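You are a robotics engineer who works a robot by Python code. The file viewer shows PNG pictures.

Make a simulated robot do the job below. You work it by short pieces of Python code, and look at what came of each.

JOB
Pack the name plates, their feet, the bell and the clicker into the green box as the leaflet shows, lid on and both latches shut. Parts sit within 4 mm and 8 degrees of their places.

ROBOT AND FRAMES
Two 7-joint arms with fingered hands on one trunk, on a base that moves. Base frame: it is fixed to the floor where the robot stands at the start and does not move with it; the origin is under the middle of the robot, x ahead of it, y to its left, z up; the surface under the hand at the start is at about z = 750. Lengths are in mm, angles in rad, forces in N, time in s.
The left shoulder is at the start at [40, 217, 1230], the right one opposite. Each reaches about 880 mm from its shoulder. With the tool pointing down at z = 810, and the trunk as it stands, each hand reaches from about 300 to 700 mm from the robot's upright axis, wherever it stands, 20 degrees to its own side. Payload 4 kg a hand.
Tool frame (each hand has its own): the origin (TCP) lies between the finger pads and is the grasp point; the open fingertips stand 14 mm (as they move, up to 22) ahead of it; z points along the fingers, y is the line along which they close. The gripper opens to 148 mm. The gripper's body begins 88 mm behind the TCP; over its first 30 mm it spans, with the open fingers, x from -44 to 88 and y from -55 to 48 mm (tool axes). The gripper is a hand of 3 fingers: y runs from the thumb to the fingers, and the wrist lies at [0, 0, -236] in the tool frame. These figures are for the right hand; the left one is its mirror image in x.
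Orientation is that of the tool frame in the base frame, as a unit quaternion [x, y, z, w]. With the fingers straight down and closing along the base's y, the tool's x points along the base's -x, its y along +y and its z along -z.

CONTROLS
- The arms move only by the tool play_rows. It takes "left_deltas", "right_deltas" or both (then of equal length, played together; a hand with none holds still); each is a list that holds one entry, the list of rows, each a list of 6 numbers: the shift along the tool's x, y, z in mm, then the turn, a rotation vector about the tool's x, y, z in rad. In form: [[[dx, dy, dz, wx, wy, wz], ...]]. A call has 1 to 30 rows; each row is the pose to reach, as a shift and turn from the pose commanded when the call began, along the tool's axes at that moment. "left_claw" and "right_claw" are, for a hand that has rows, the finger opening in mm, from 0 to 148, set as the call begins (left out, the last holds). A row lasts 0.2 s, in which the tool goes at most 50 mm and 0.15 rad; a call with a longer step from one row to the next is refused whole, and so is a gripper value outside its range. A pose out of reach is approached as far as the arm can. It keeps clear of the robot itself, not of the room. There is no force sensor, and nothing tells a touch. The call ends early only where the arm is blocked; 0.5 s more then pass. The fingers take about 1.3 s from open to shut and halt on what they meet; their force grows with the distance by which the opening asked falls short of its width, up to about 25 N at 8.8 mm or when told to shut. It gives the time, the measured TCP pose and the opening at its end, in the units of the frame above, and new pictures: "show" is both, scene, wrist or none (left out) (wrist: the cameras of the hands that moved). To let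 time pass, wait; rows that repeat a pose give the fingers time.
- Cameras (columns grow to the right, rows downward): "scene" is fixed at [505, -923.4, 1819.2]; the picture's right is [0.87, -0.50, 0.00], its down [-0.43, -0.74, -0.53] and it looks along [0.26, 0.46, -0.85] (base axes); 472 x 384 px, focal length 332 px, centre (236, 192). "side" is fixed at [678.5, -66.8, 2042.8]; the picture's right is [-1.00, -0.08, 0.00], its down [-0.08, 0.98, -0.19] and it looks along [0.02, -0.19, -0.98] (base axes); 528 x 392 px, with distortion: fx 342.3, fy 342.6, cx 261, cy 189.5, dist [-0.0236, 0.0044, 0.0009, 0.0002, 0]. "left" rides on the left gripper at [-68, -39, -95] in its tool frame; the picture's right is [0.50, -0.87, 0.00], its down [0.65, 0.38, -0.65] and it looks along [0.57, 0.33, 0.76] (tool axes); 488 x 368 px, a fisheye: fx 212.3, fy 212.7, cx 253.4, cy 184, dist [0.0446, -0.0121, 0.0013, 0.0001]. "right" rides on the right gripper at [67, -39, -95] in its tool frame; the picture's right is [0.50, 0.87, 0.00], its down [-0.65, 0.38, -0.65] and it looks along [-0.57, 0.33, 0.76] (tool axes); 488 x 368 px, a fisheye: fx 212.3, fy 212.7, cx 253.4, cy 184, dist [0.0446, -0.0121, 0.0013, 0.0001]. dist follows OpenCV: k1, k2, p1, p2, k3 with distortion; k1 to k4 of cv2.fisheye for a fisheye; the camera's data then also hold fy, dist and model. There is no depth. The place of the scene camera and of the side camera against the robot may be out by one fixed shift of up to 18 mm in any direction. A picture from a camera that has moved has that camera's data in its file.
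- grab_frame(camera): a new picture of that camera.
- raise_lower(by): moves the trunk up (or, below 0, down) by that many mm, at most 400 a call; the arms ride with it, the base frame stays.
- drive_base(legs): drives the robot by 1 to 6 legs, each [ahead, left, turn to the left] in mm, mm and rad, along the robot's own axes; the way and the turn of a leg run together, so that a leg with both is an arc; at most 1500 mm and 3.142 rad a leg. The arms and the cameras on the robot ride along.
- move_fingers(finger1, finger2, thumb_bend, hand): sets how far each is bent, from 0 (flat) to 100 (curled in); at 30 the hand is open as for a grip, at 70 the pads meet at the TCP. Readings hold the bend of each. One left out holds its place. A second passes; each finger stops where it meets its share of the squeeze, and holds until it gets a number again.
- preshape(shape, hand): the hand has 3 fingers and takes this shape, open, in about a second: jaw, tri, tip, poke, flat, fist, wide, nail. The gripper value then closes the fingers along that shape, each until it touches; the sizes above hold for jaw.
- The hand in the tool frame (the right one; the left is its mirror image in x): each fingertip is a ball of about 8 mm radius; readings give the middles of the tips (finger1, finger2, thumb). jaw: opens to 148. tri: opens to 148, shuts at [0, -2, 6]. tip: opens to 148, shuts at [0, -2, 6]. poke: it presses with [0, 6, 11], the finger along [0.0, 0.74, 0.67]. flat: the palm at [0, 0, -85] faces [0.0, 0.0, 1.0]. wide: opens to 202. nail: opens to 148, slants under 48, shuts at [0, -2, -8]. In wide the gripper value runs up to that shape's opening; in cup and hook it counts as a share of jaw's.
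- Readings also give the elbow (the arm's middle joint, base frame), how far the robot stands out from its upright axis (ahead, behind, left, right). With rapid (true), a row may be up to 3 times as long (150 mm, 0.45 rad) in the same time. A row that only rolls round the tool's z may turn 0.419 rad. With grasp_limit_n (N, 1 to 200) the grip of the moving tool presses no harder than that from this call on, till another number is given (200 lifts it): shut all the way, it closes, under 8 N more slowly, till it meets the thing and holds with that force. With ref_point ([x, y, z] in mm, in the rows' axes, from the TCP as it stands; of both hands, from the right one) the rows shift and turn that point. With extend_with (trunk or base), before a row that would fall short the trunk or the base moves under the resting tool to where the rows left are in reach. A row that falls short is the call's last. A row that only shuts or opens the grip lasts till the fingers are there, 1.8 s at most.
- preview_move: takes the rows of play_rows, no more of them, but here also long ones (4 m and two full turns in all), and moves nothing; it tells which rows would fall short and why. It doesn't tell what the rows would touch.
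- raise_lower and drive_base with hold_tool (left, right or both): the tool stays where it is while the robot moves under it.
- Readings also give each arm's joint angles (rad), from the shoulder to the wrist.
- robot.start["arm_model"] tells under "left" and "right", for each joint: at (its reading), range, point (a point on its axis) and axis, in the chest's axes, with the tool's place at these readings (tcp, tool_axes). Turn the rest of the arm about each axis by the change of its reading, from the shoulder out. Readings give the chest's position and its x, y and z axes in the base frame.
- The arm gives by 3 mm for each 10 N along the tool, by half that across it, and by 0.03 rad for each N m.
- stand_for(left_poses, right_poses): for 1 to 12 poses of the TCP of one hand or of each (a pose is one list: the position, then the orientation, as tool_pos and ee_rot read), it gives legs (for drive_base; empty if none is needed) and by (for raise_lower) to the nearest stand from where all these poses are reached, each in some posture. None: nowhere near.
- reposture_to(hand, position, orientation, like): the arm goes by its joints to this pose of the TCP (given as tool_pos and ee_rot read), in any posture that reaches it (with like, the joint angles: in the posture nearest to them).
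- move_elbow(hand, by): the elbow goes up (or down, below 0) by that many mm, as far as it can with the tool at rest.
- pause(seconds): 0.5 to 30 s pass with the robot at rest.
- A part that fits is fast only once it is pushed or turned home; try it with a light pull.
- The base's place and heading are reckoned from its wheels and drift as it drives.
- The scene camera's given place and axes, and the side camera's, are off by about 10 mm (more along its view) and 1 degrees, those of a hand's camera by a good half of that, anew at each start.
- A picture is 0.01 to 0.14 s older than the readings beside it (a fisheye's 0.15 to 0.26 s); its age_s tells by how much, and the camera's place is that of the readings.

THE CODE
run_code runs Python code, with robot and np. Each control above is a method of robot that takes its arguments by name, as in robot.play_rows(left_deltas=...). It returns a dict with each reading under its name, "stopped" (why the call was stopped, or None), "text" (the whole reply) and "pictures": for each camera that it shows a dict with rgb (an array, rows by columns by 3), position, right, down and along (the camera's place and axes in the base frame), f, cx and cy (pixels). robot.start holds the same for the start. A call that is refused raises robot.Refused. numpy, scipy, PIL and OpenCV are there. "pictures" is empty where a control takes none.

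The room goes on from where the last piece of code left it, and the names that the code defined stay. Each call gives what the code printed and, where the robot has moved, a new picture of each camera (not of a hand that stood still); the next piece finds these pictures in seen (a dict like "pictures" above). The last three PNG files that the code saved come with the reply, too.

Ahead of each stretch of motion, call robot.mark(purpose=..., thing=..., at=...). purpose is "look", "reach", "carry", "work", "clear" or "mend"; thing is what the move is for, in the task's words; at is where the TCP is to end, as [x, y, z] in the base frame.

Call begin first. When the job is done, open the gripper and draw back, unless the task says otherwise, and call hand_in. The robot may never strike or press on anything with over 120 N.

Request:
begin()

```text
The code runs in /workdir/runs/start0.
t: 0.0
left_tool_pos: [452.5, -22.4, 1085.6]
left_ee_rot: [0.0, 1.0, 0.001, -0.001]
left_opening: 147.9
left_shape: jaw
left_bend: [30.0, 30.0, 30.0]
left_fingertips: [[-71.7, 40.3, 6.4], [70.8, 41.4, 6.1], [0.0, -81.7, 6.4]]
left_joint angles: [1.761, 0.183, -1.522, 1.67, -2.042, 2.002, -0.737]
left_elbow: [396.4, 253.7, 1298.5]
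right_tool_pos: [310.7, -416.9, 1091.7]
right_ee_rot: [0.0, 1.0, 0.001, -0.001]
right_opening: 148.0
right_shape: jaw
right_bend: [30.0, 30.0, 30.0]
right_fingertips: [[70.9, 41.4, 6.1], [-71.0, 40.7, 5.6], [-0.5, -81.8, 6.4]]
right_joint angles: [0.028, 2.044, -0.031, 2.225, -1.635, 1.532, 1.707]
right_elbow: [64.0, -543.0, 1396.7]
trunk travel left (down, up): [-400.0, 106.0]
robot x, y, heading: [-2.4, -0.7, 0.005]
stands out: [547.0, 276.0, 306.0, 625.0]
chest position: [4.1, -2.8, 1228.5]
chest axes: [[1.0, 0.0, -0.0037], [0.0, 1.0, 0.0019], [0.0037, -0.0019, 1.0]]
at 0 s; pictures: scene, right, left, side
```

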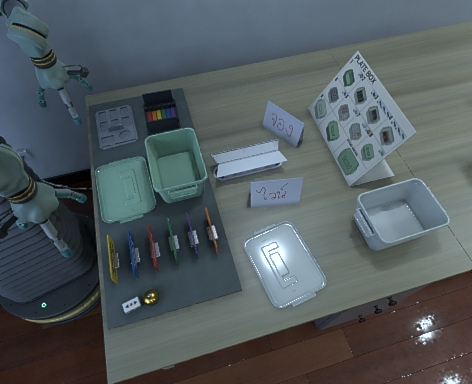

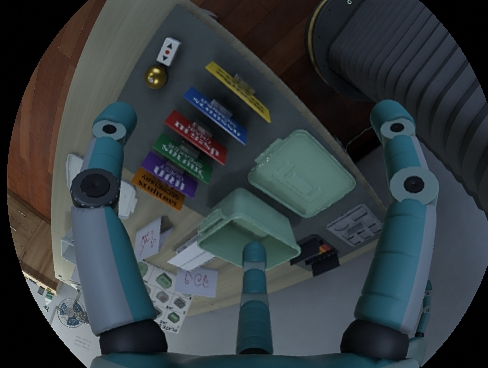

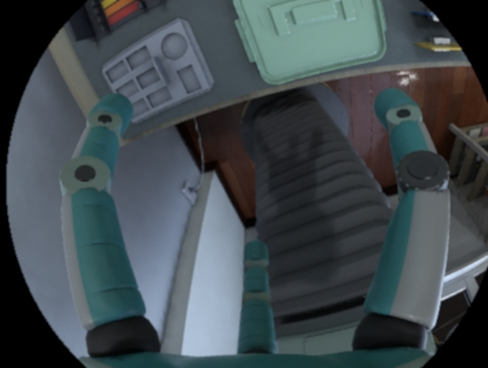

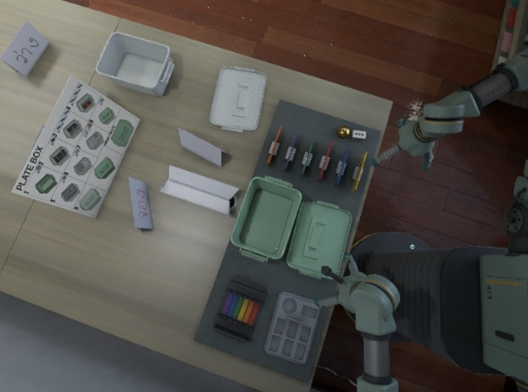

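```python
from PIL import Image
import cv2, json
print(robot.start.keys())
for k,p in robot.start['pictures'].items():
    print(k,{a:(b if a!='rgb' else b.shape) for a,b in p.items()})
print(json.dumps(robot.start['arm_model'],default=str))
def crop(p,box,s,name):
    im=p['rgb'] if isinstance(p,dict) else p
    im=Image.fromarray(np.asarray(im).astype(np.uint8)).crop(box)
    im=im.resize((int(im.width*s),int(im.height*s)),Image.LANCZOS); im.save(name)
P=robot.start['pictures']
crop(P['scene'],(295,40,425,200),7,'a.png')
crop(P['side'],(0,65,150,225),7,'b.png')
crop(P['scene'],(80,80,300,330),4.5,'c.png')
```

```text
dict_keys(['stopped', 'text', 't', 'left_tool_pos', 'left_ee_rot', 'left_opening', 'left_shape', 'left_bend', 'left_fingertips', 'left_joint angles', 'left_elbow', 'right_tool_pos', 'right_ee_rot', 'right_opening', 'right_shape', 'right_bend', 'right_fingertips', 'right_joint angles', 'right_elbow', 'trunk travel left (down, up)', 'robot x, y, heading', 'stands out', 'chest position', 'chest axes', 'pictures', 'arm_model'])
scene {'position': array([ 505. , -923.4, 1819.2]), 'right': array([ 0.8662, -0.4997,  0.    ]), 'down': array([-0.4252, -0.7371, -0.5252]), 'along': array([ 0.2624,  0.455 , -0.851 ]), 'f': 331.7, 'cx': 236.0, 'cy': 192.0, 'age_s': 0.051, 'rgb': (384, 472, 3)}
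right {'position': array([ 243.2, -457.4, 1186.8]), 'right': array([-5.006e-01,  8.657e-01,  4.000e-04]), 'down': array([0.655 , 0.3784, 0.6541]), 'along': array([ 0.5661,  0.3277, -0.7564]), 'f': 212.3, 'cx': 253.4, 'cy': 184.0, 'fy': 212.7, 'dist': array([ 0.0446, -0.0121,  0.0013,  0.0001]), 'model': 'fisheye', 'age_s': 0.219, 'rgb': (368, 488, 3)}
left {'position': array([ 520.7,  -62.2, 1179.6]), 'right': array([-0.4999, -0.8661, -0.    ]), 'down': array([-0.6555,  0.3784,  0.6535]), 'along': array([-0.566 ,  0.3267, -0.757 ]), 'f': 212.3, 'cx': 253.4, 'cy': 184.0, 'fy': 212.7, 'dist': array([ 0.0446, -0.0121,  0.0013,  0.0001]), 'model': 'fisheye', 'age_s': 0.179, 'rgb': (368, 488, 3)}
side {'position': array([ 678.5,  -66.8, 2042.8]), 'right': array([-0.9967, -0.0806,  0.    ]), 'down': array([-0.0791,  0.9781, -0.1923]), 'along': array([ 0.0155, -0.1917, -0.9813]), 'f': 342.3, 'cx': 261.0, 'cy': 189.5, 'fy': 342.6, 'dist': array([-0.0236,  0.0044,  0.0009,  0.0002,  0.    ]), 'model': 'radial', 'age_s': 0.046, 'rgb': (392, 528, 3)}
{"left": {"at": [1.76104, 0.18361, -1.52175, 1.66976, -2.04116, 2.00119, -0.73601], "range": [[-1.15192, 2.96706], [-0.40143, 2.56563], [-2.56563, 2.56563], [0.03491, 2.51327], [-2.86234, 2.86234], [-2.86234, 2.86234], [-3.00197, 3.00197]], "point": [[35.5, 148.7, 0.7], [35.5, 218.9, 0.5], [141.2, 238.9, 21.3], [393.0, 256.2, 72.2], [428.9, 170.3, 84.0], [442.7, -17.6, 96.4], [443.1, -17.8, 41.4]], "axis": [[0.0, -1.0, 0.0019], [-0.1927, 0.0019, 0.9812], [-0.9647, -0.183, -0.1891], [0.2013, -0.05, -0.9783], [-0.0734, 0.9951, -0.066], [0.6382, 0.5831, 0.5027], [-0.0065, 0.0028, 1.0]], "slides": [false, false, false, false, false, false, false], "tcp": [444.3, -18.3, -139.2], "tool_axes": [[-1.0, -0.0005, -0.0065], [-0.0005, 1.0, -0.0028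], [0.0065, -0.0028, -1.0]]}, "right": {"at": [0.02845, 2.04448, -0.03054, 2.22547, -1.63485, 1.53292, 1.70763], "range": [[-1.15192, 2.96706], [-0.40143, 2.56563], [-2.56563, 2.56563], [0.03491, 2.51327], [-2.86234, 2.86234], [-2.86234, 2.86234], [-3.00197, 3.00197]], "point": [[35.5, -144.1, 1.2], [35.5, -214.2, 1.4], [33.9, -311.6, 51.5], [60.2, -539.4, 168.6], [149.5, -513.7, 155.2], [301.0, -413.5, 103.3], [301.3, -413.6, 48.3]], "axis": [[0.0, -1.0, 0.0019], [-0.9995, -0.0001, -0.032], [-0.0146, -0.8891, 0.4575], [0.0021, 0.4576, 0.8892], [0.802, 0.5304, -0.2748], [-0.1151, 0.8566, -0.5029], [0.0063, -0.0024, -1.0]], "slides": [false, false, false, false, false, false, false], "tcp": [302.4, -414.0, -132.4], "tool_axes": [[-1.0, -0.0002, -0.0063], [-0.0002, 1.0, -0.0024], [0.0063, -0.0024, -1.0]]}}
at 0 s; pictures: a.png, b.png, c.png
```

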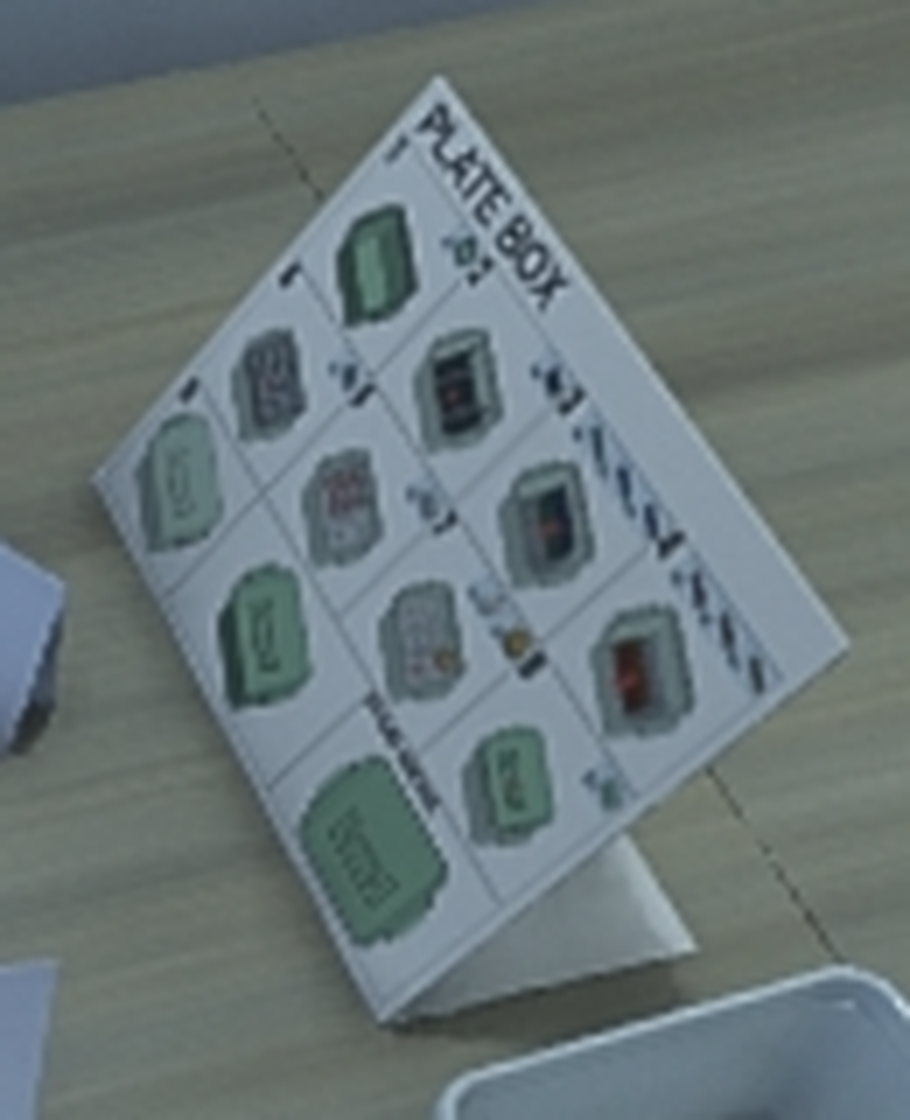

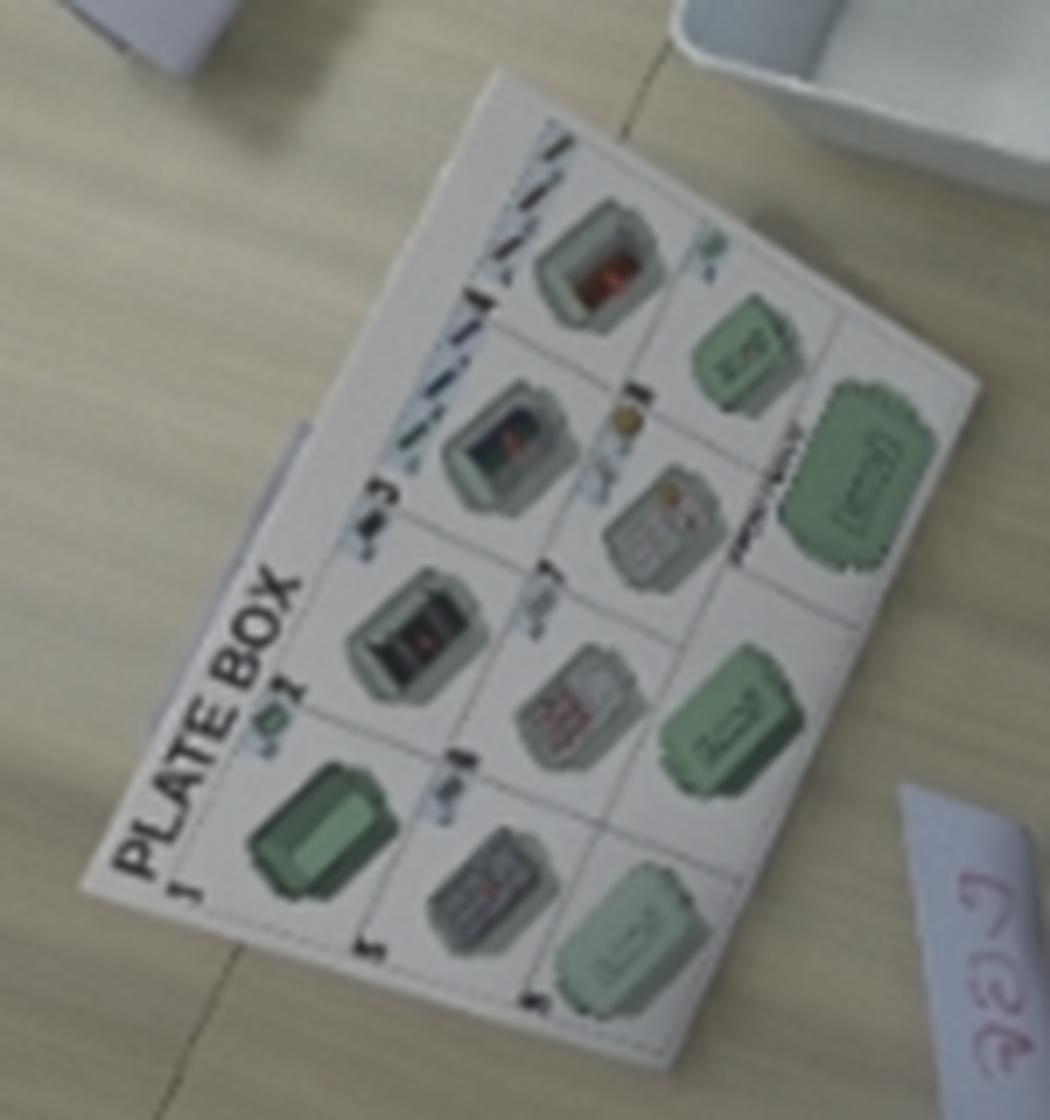

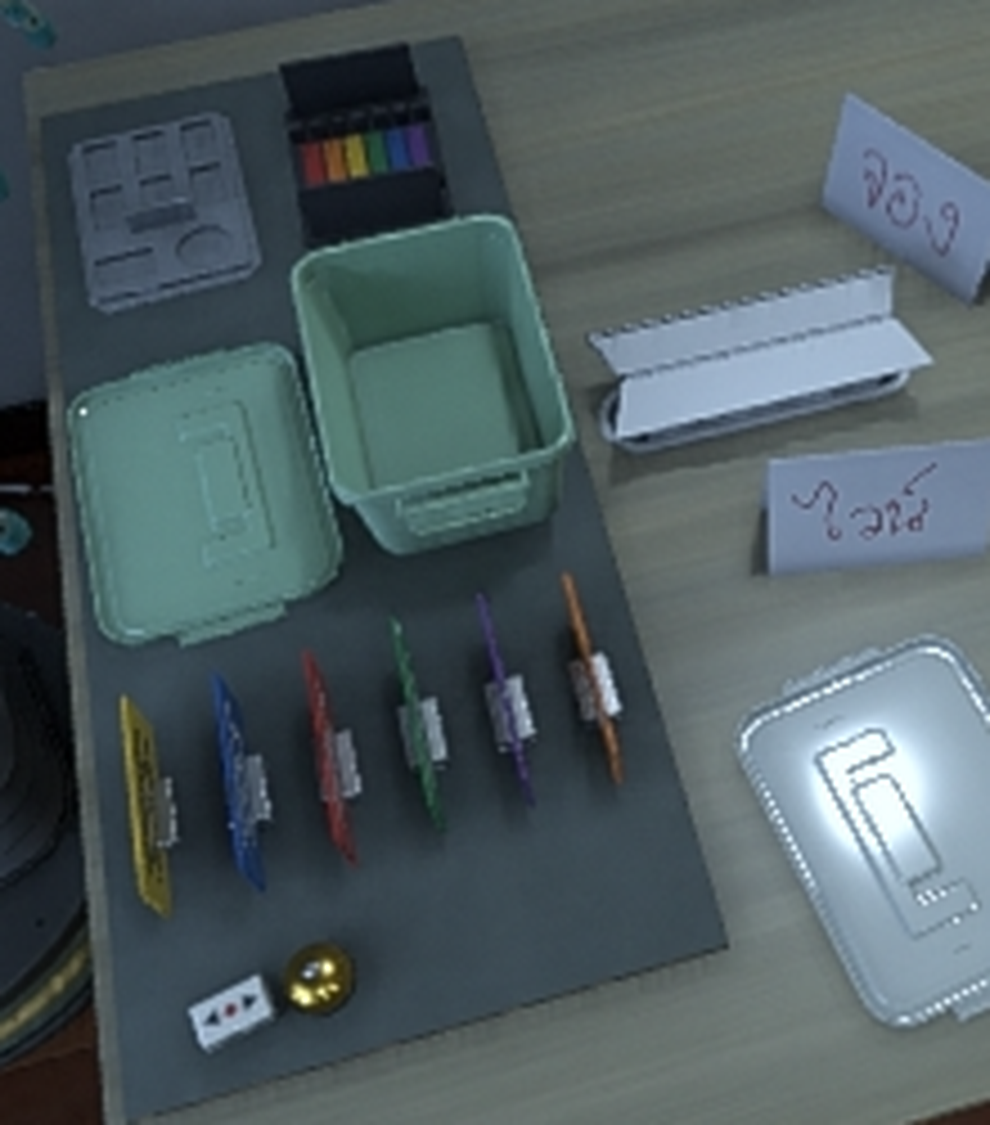

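```python
import time
def avg(cam,n=8):
    fr=[robot.grab_frame(camera=cam) for i in range(n)]
    p=dict(fr[-1]['pictures'][cam])
    p['rgb']=np.mean([f['pictures'][cam]['rgb'].astype(np.float32) for f in fr],0)
    return p
t0=time.time()
A0={c:avg(c,10) for c in ['scene','side','left','right']}
print(time.time()-t0)
def ray(p,u,v):
    x=(u-p['cx'])/p['f']; y=(v-p['cy'])/p.get('fy',p['f'])
    m=p.get('model')
    if m=='fisheye':
        k=p['dist']; td=np.hypot(x,y); th=td
        for i in range(20):
            th=th-(th*(1+k[0]*th**2+k[1]*th**4+k[2]*th**6+k[3]*th**8)-td)/(1+3*k[0]*th**2+5*k[1]*th**4+7*k[2]*th**6+9*k[3]*th**8)
        s=np.sin(th)/max(td,1e-9); d=np.array([x*s,y*s,np.cos(th)])
    elif m=='radial':
        K=np.array([[p['f'],0,p['cx']],[0,p['fy'],p['cy']],[0,0,1.]])
        q=cv2.undistortPoints(np.array([[[u,v]]],float),K,np.array(p['dist']))[0,0]; d=np.array([q[0],q[1],1])
    else: d=np.array([x,y,1])
    w=d[0]*np.array(p['right'])+d[1]*np.array(p['down'])+d[2]*np.array(p['along'])
    return w/np.linalg.norm(w)
def proj(p,X):
    X=np.asarray(X,float); d=X-np.array(p['position'])
    a=d@np.array(p['right']); b=d@np.array(p['down']); c=d@np.array(p['along'])
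    m=p.get('model')
    if m=='fisheye':
        k=p['dist']; r=np.hypot(a,b); th=np.arctan2(r,c)
        td=th*(1+k[0]*th**2+k[1]*th**4+k[2]*th**6+k[3]*th**8); s=td/np.maximum(r,1e-9); x=a*s;y=b*s
    elif m=='radial':
        k1,k2,p1,p2,k3=p['dist']; x0=a/c;y0=b/c;r2=x0*x0+y0*y0; g=1+k1*r2+k2*r2**2+k3*r2**3
        x=x0*g+2*p1*x0*y0+p2*(r2+2*x0*x0); y=y0*g+p1*(r2+2*y0*y0)+2*p2*x0*y0
    else: x=a/c;y=b/c
    return np.stack([x*p['f']+p['cx'],y*p.get('fy',p['f'])+p['cy']],-1)
def onz(p,u,v,z):
    d=ray(p,u,v); o=np.array(p['position']); return o+d*(z-o[2])/d[2]
def tri(obs):
    A=np.zeros((3,3));b=np.zeros(3);L=[]
    for p,u,v in obs:
        d=ray(p,u,v);o=np.array(p['position']);M=np.eye(3)-np.outer(d,d);A+=M;b+=M@o;L.append((M,o))
    X=np.linalg.solve(A,b); return X,[round(float(np.linalg.norm(M@(X-o))),1) for M,o in L]
def rect(p,c,W,H,name=None):
    M=cv2.getPerspectiveTransform(np.float32([[0,0],[W,0],[W,H],[0,H]]),np.float32(c))
    im=cv2.warpPerspective(p['rgb'].astype(np.float32),M,(W,H),flags=cv2.INTER_LANCZOS4|cv2.WARP_INVERSE_MAP)
    if name: Image.fromarray(np.clip(im*1.3,0,255).astype(np.uint8)).save(name)
    return im
cs=[(295+439/7-.5,40+74/7-.5),(295+850/7-.5,40+648/7-.5),(295+384/7-.5,40+1022/7-.5),(295+91/7-.5,40+482/7-.5)]
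cd=[(80/7-.5,65+886/7-.5),(502/7-.5,65+68/7-.5),(982/7-.5,65+381/7-.5),(669/7-.5,65+1070/7-.5)]
for a,b in zip(cs,cd): print(tri([(A0['scene'],*a),(A0['side'],*b)]))
rect(A0['scene'],cs,1400,1000,'a.png');rect(A0['side'],cd,1400,1000,'b.png')
crop(A0['side'],(190,90,400,392),4,'c.png')
```

```text
12.820025205612183
(array([1443.78175886, -197.26716677, 1045.2309104 ]), [1.0, 1.0])
(array([1340.75543984, -594.87024982, 1036.05482187]), [1.6, 1.6])
(array([1197.43381367, -556.09932573,  786.54289435]), [3.2, 3.2])
(array([1302.20550658, -158.48733636,  788.24323126]), [0.8, 0.8])
at 0 s; pictures: a.png, b.png, c.png
```

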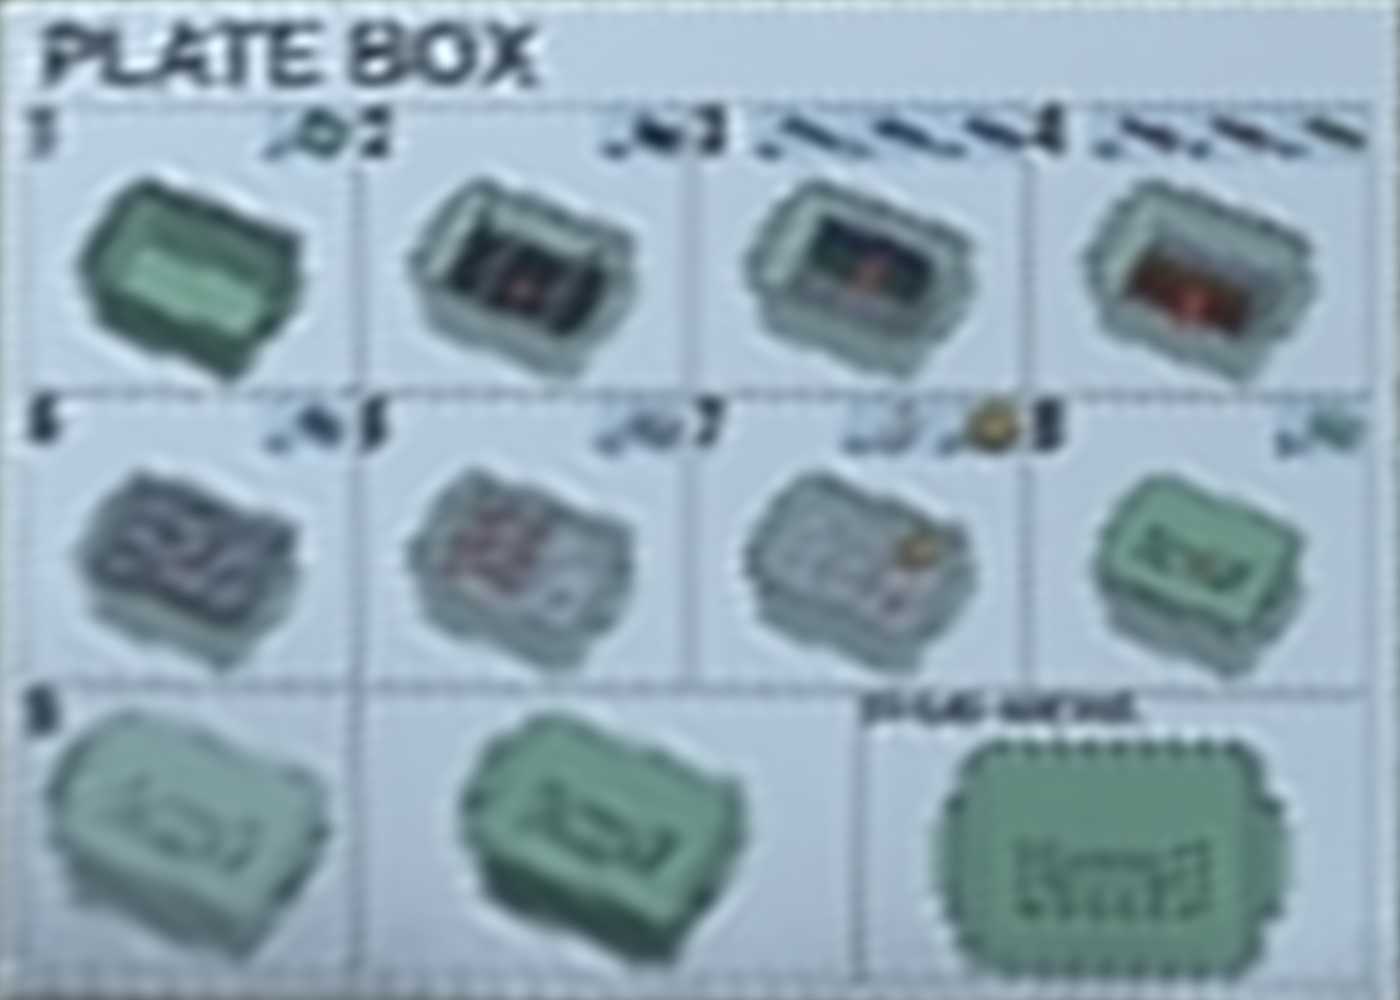

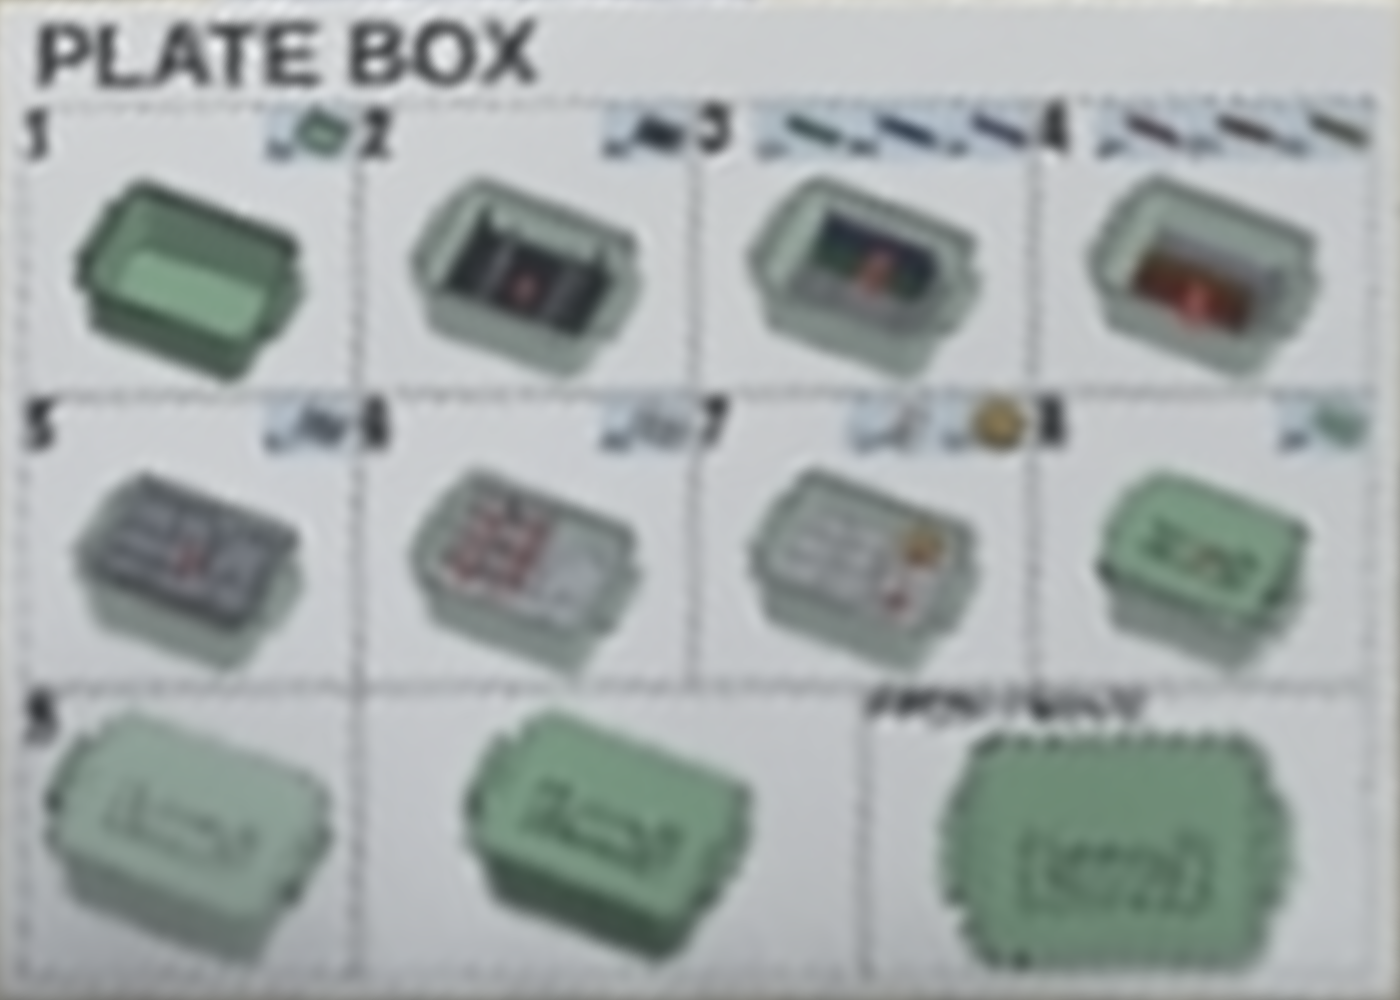

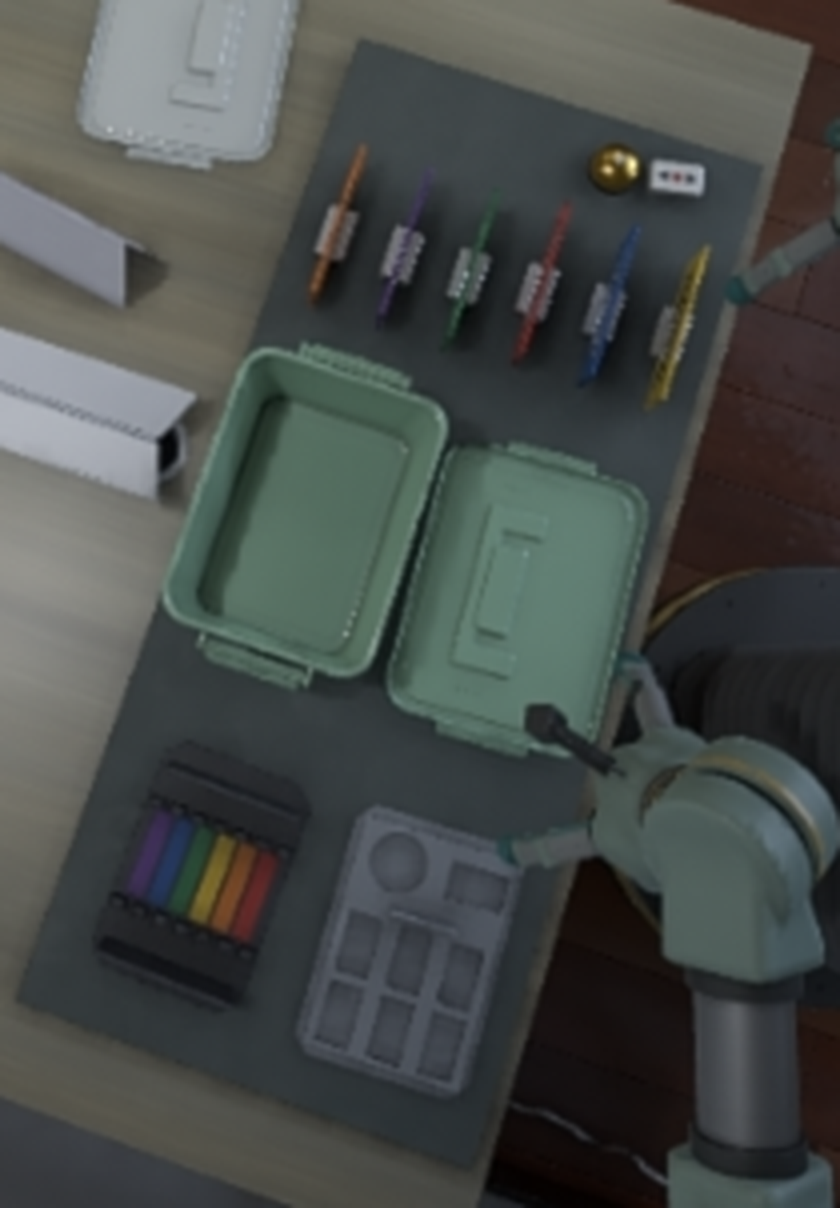

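```python
def sc(x,y): return (A0['scene'],80+x/4.5-.5,80+y/4.5-.5)
def sd(x,y): return (A0['side'],190+x/4-.5,90+y/4-.5)
pts={'mat near right':((128,1117),(762,168)),'mat far right':((728,946),(362,39)),'mat far left':((461,36),(19,999)),'mat near left':((41,117),(472,1166)),
'bell':((320,978),(616,168)),'clicker':((231,1011),(678,178)),
'yel top R':((141,899),(708,245)),'yel top L':((123,697),(658,399)),
'or top R':((619,782),(362,146)),'or top L':((567,574),(314,302))}
for k,(a,b) in pts.items(): print(k,*[np.round(x,1) for x in tri([sc(*a),sd(*b)])])
def plane_view(p,O,U,V,W,H,s,gain=1.0):
    # pixel (i,j) -> O + U*i/s + V*j/s
    ii,jj=np.meshgrid(np.arange(int(W*s)),np.arange(int(H*s)))
    X=np.asarray(O,float)+ii[...,None]/s*np.asarray(U)+jj[...,None]/s*np.asarray(V)
    uv=proj(p,X).astype(np.float32)
    im=cv2.remap(p['rgb'].astype(np.float32),uv[...,0],uv[...,1],cv2.INTER_CUBIC)
    return np.clip(im*gain,0,255).astype(np.uint8)
crop(np.clip(A0['right']['rgb']*1.5,0,255),(120,20,300,230),5.5,'a.png')
crop(np.clip(A0['right']['rgb']*1.5,0,255),(180,110,400,300),5.5,'b.png')
crop(np.clip(A0['left']['rgb']*1.3,0,255),(50,0,470,140),3.5,'c.png')
```

```text
mat near right [ 258.4 -583.   775.2] [5.6 5.6]
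mat far right [ 656.8 -684.9  779.7] [4.3 4.3]
mat far left [886.8 230.8 790. ] [1.3 1.3]
mat near left [488.1 333.5 786.8] [0.1 0.1]
bell [ 403.5 -566.5  787.5] [5.2 5.2]
clicker [ 344.4 -558.9  792.9] [4.9 4.9]
yel top R [ 326.9 -477.6  840.4] [3.6 3.6]
yel top L [ 365.9 -330.   838.8] [1.1 1.1]
or top R [ 646.4 -556.3  817.7] [0.6 0.6]
or top L [ 684.1 -396.6  835.1] [4.8 4.8]
at 0 s; pictures: a.png, b.png, c.png
```

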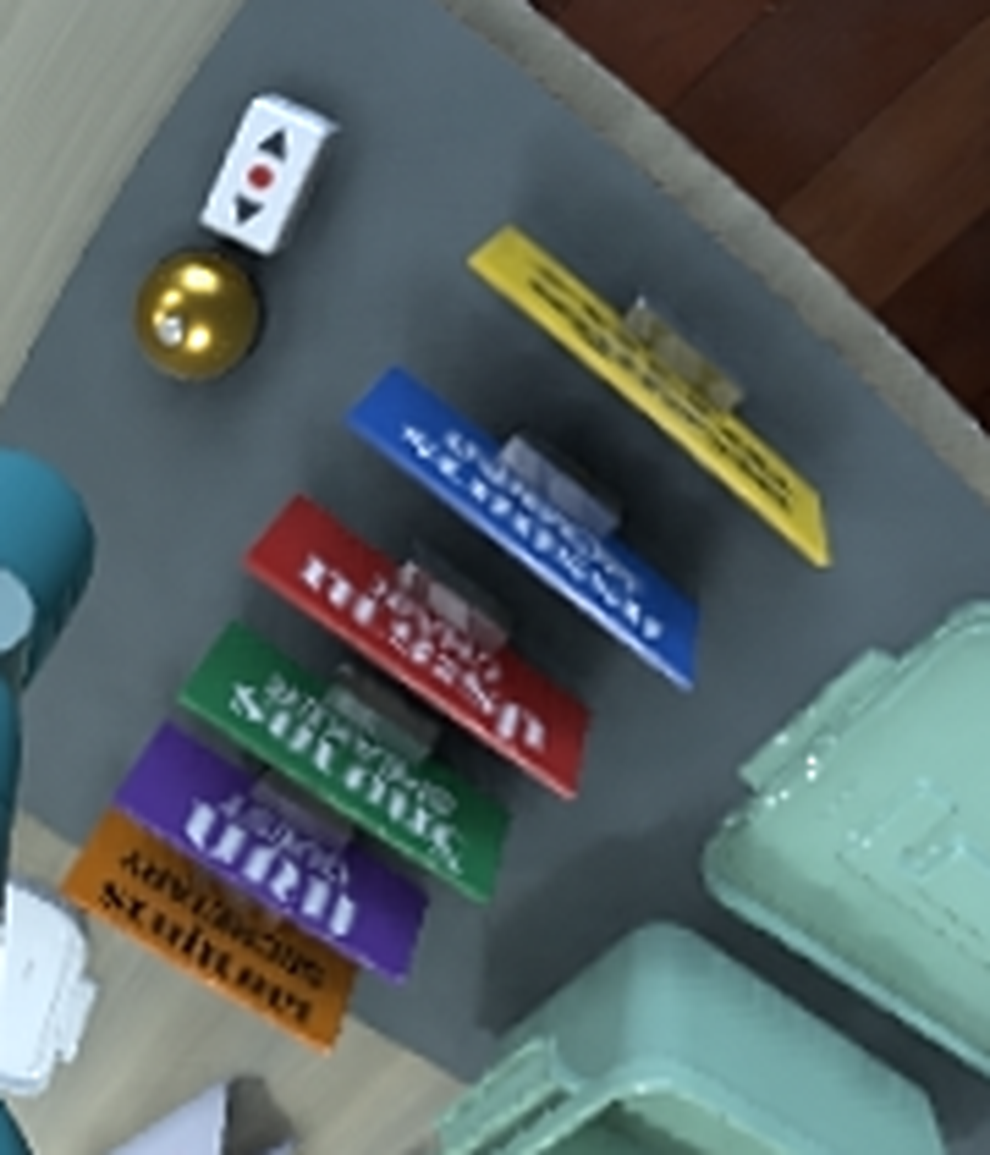

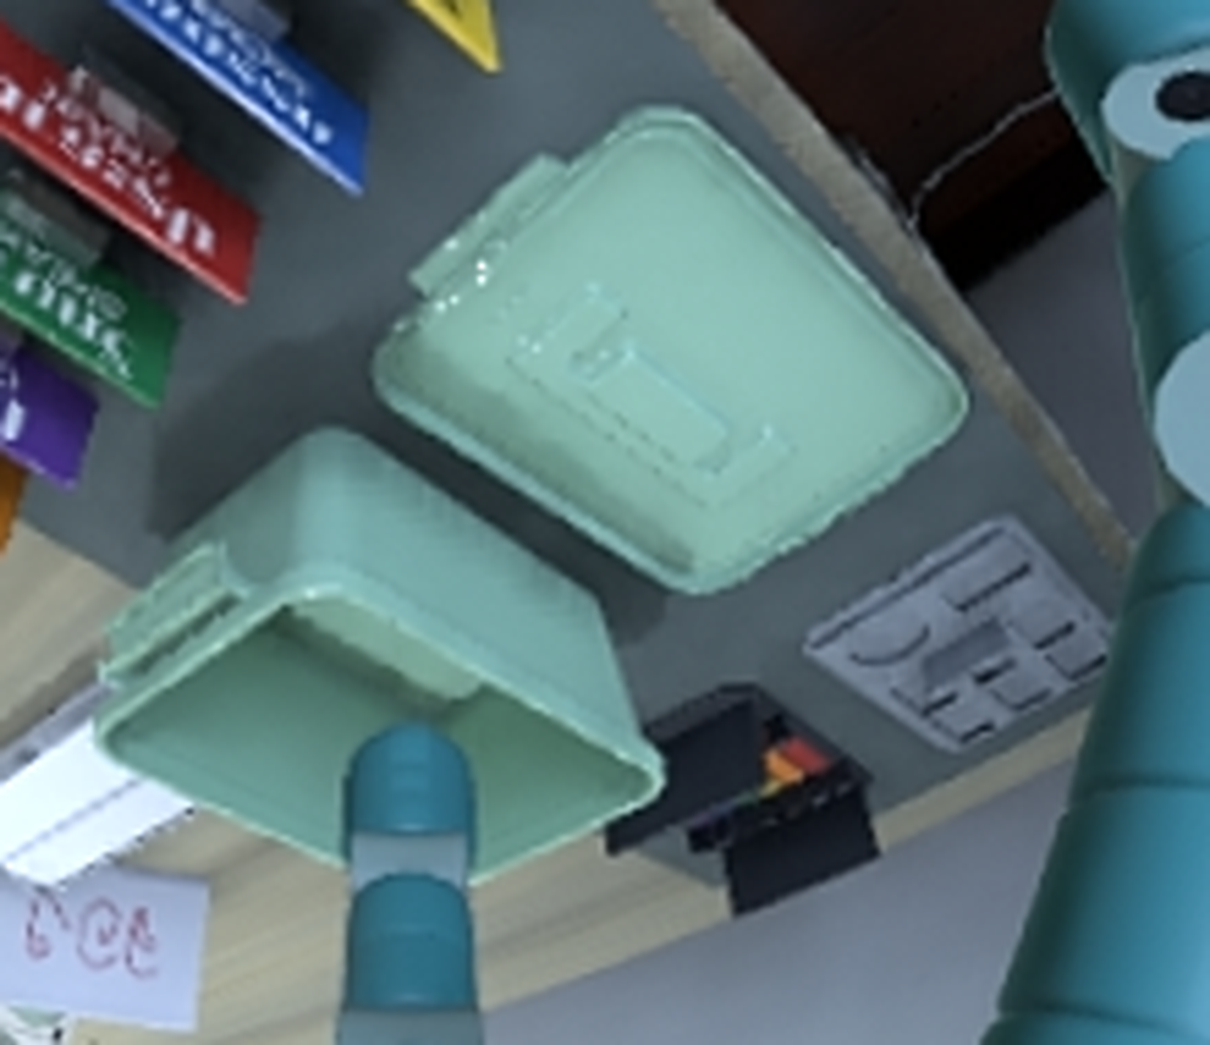

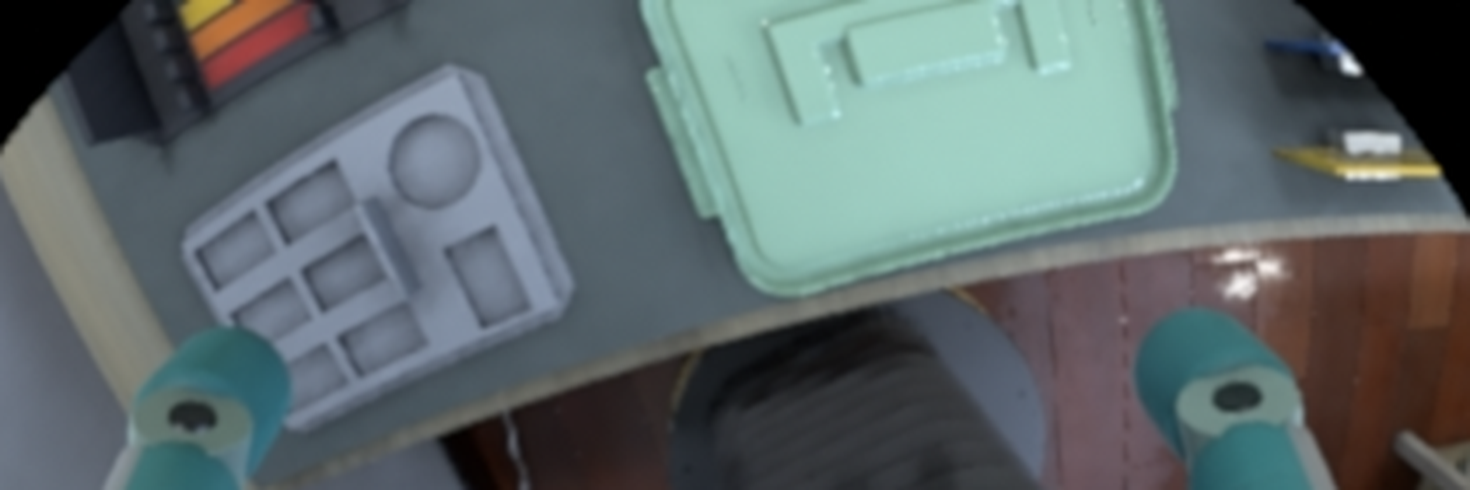

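```python
from PIL import ImageDraw
th=np.radians(-14.0); U=np.array([np.cos(th),np.sin(th),0]); V=np.array([-np.sin(th),np.cos(th),0]); Z=np.array([0,0,1.])
def top(p,u0,u1,v0,v1,z,s,gain=1.3,grid=50):
    im=Image.fromarray(plane_view(p,U*u1+V*v1+Z*z,-V,-U,v1-v0,u1-u0,s,gain))
    d=ImageDraw.Draw(im)
    if grid:
        for u in np.arange(np.ceil(u0/grid)*grid,u1,grid):
            d.text((0,(u1-u)*s),'%g'%u,fill=(255,255,0))
            for v in np.arange(np.ceil(v0/grid)*grid,v1,grid):
                x,y=(v1-v)*s,(u1-u)*s; d.line([x-3,y,x+3,y],fill=(255,255,0)); d.line([x,y-3,x,y+3],fill=(255,255,0))
        for v in np.arange(np.ceil(v0/grid)*grid,v1,grid): d.text(((v1-v)*s,0),'%g'%v,fill=(255,255,0))
    return im
def stack(ims,name,horiz=False):
    ims=[i if isinstance(i,Image.Image) else Image.fromarray(i) for i in ims]
    if horiz:
        o=Image.new('RGB',(sum(i.width for i in ims),max(i.height for i in ims)));x=0
        for i in ims:o.paste(i,(x,0));x+=i.width
    else:
        o=Image.new('RGB',(max(i.width for i in ims),sum(i.height for i in ims)));y=0
        for i in ims:o.paste(i,(0,y));y+=i.height
    o.save(name)
stack([top(A0[c],330,880,-580,520,752,1.1) for c in ['side','scene']],'a.png')
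stack([top(A0[c],330,880,-580,520,752,1.1) for c in ['right','left']],'b.png')
g=lambda p:255*(p['rgb']/255)**0.55
crop(g(A0['scene']),(0,100,160,384),3,'c1.png');crop(g(A0['right']),(260,0,488,200),3,'c2.png');crop(g(A0['left']),(150,50,488,368),2,'c3.png')
stack([Image.open(n) for n in ['c1.png','c2.png','c3.png']],'c.png',True)
import os
for n in ['c1.png','c2.png','c3.png']: os.remove(n)
```

```text
at 0 s; pictures: a.png, b.png, c.png
```

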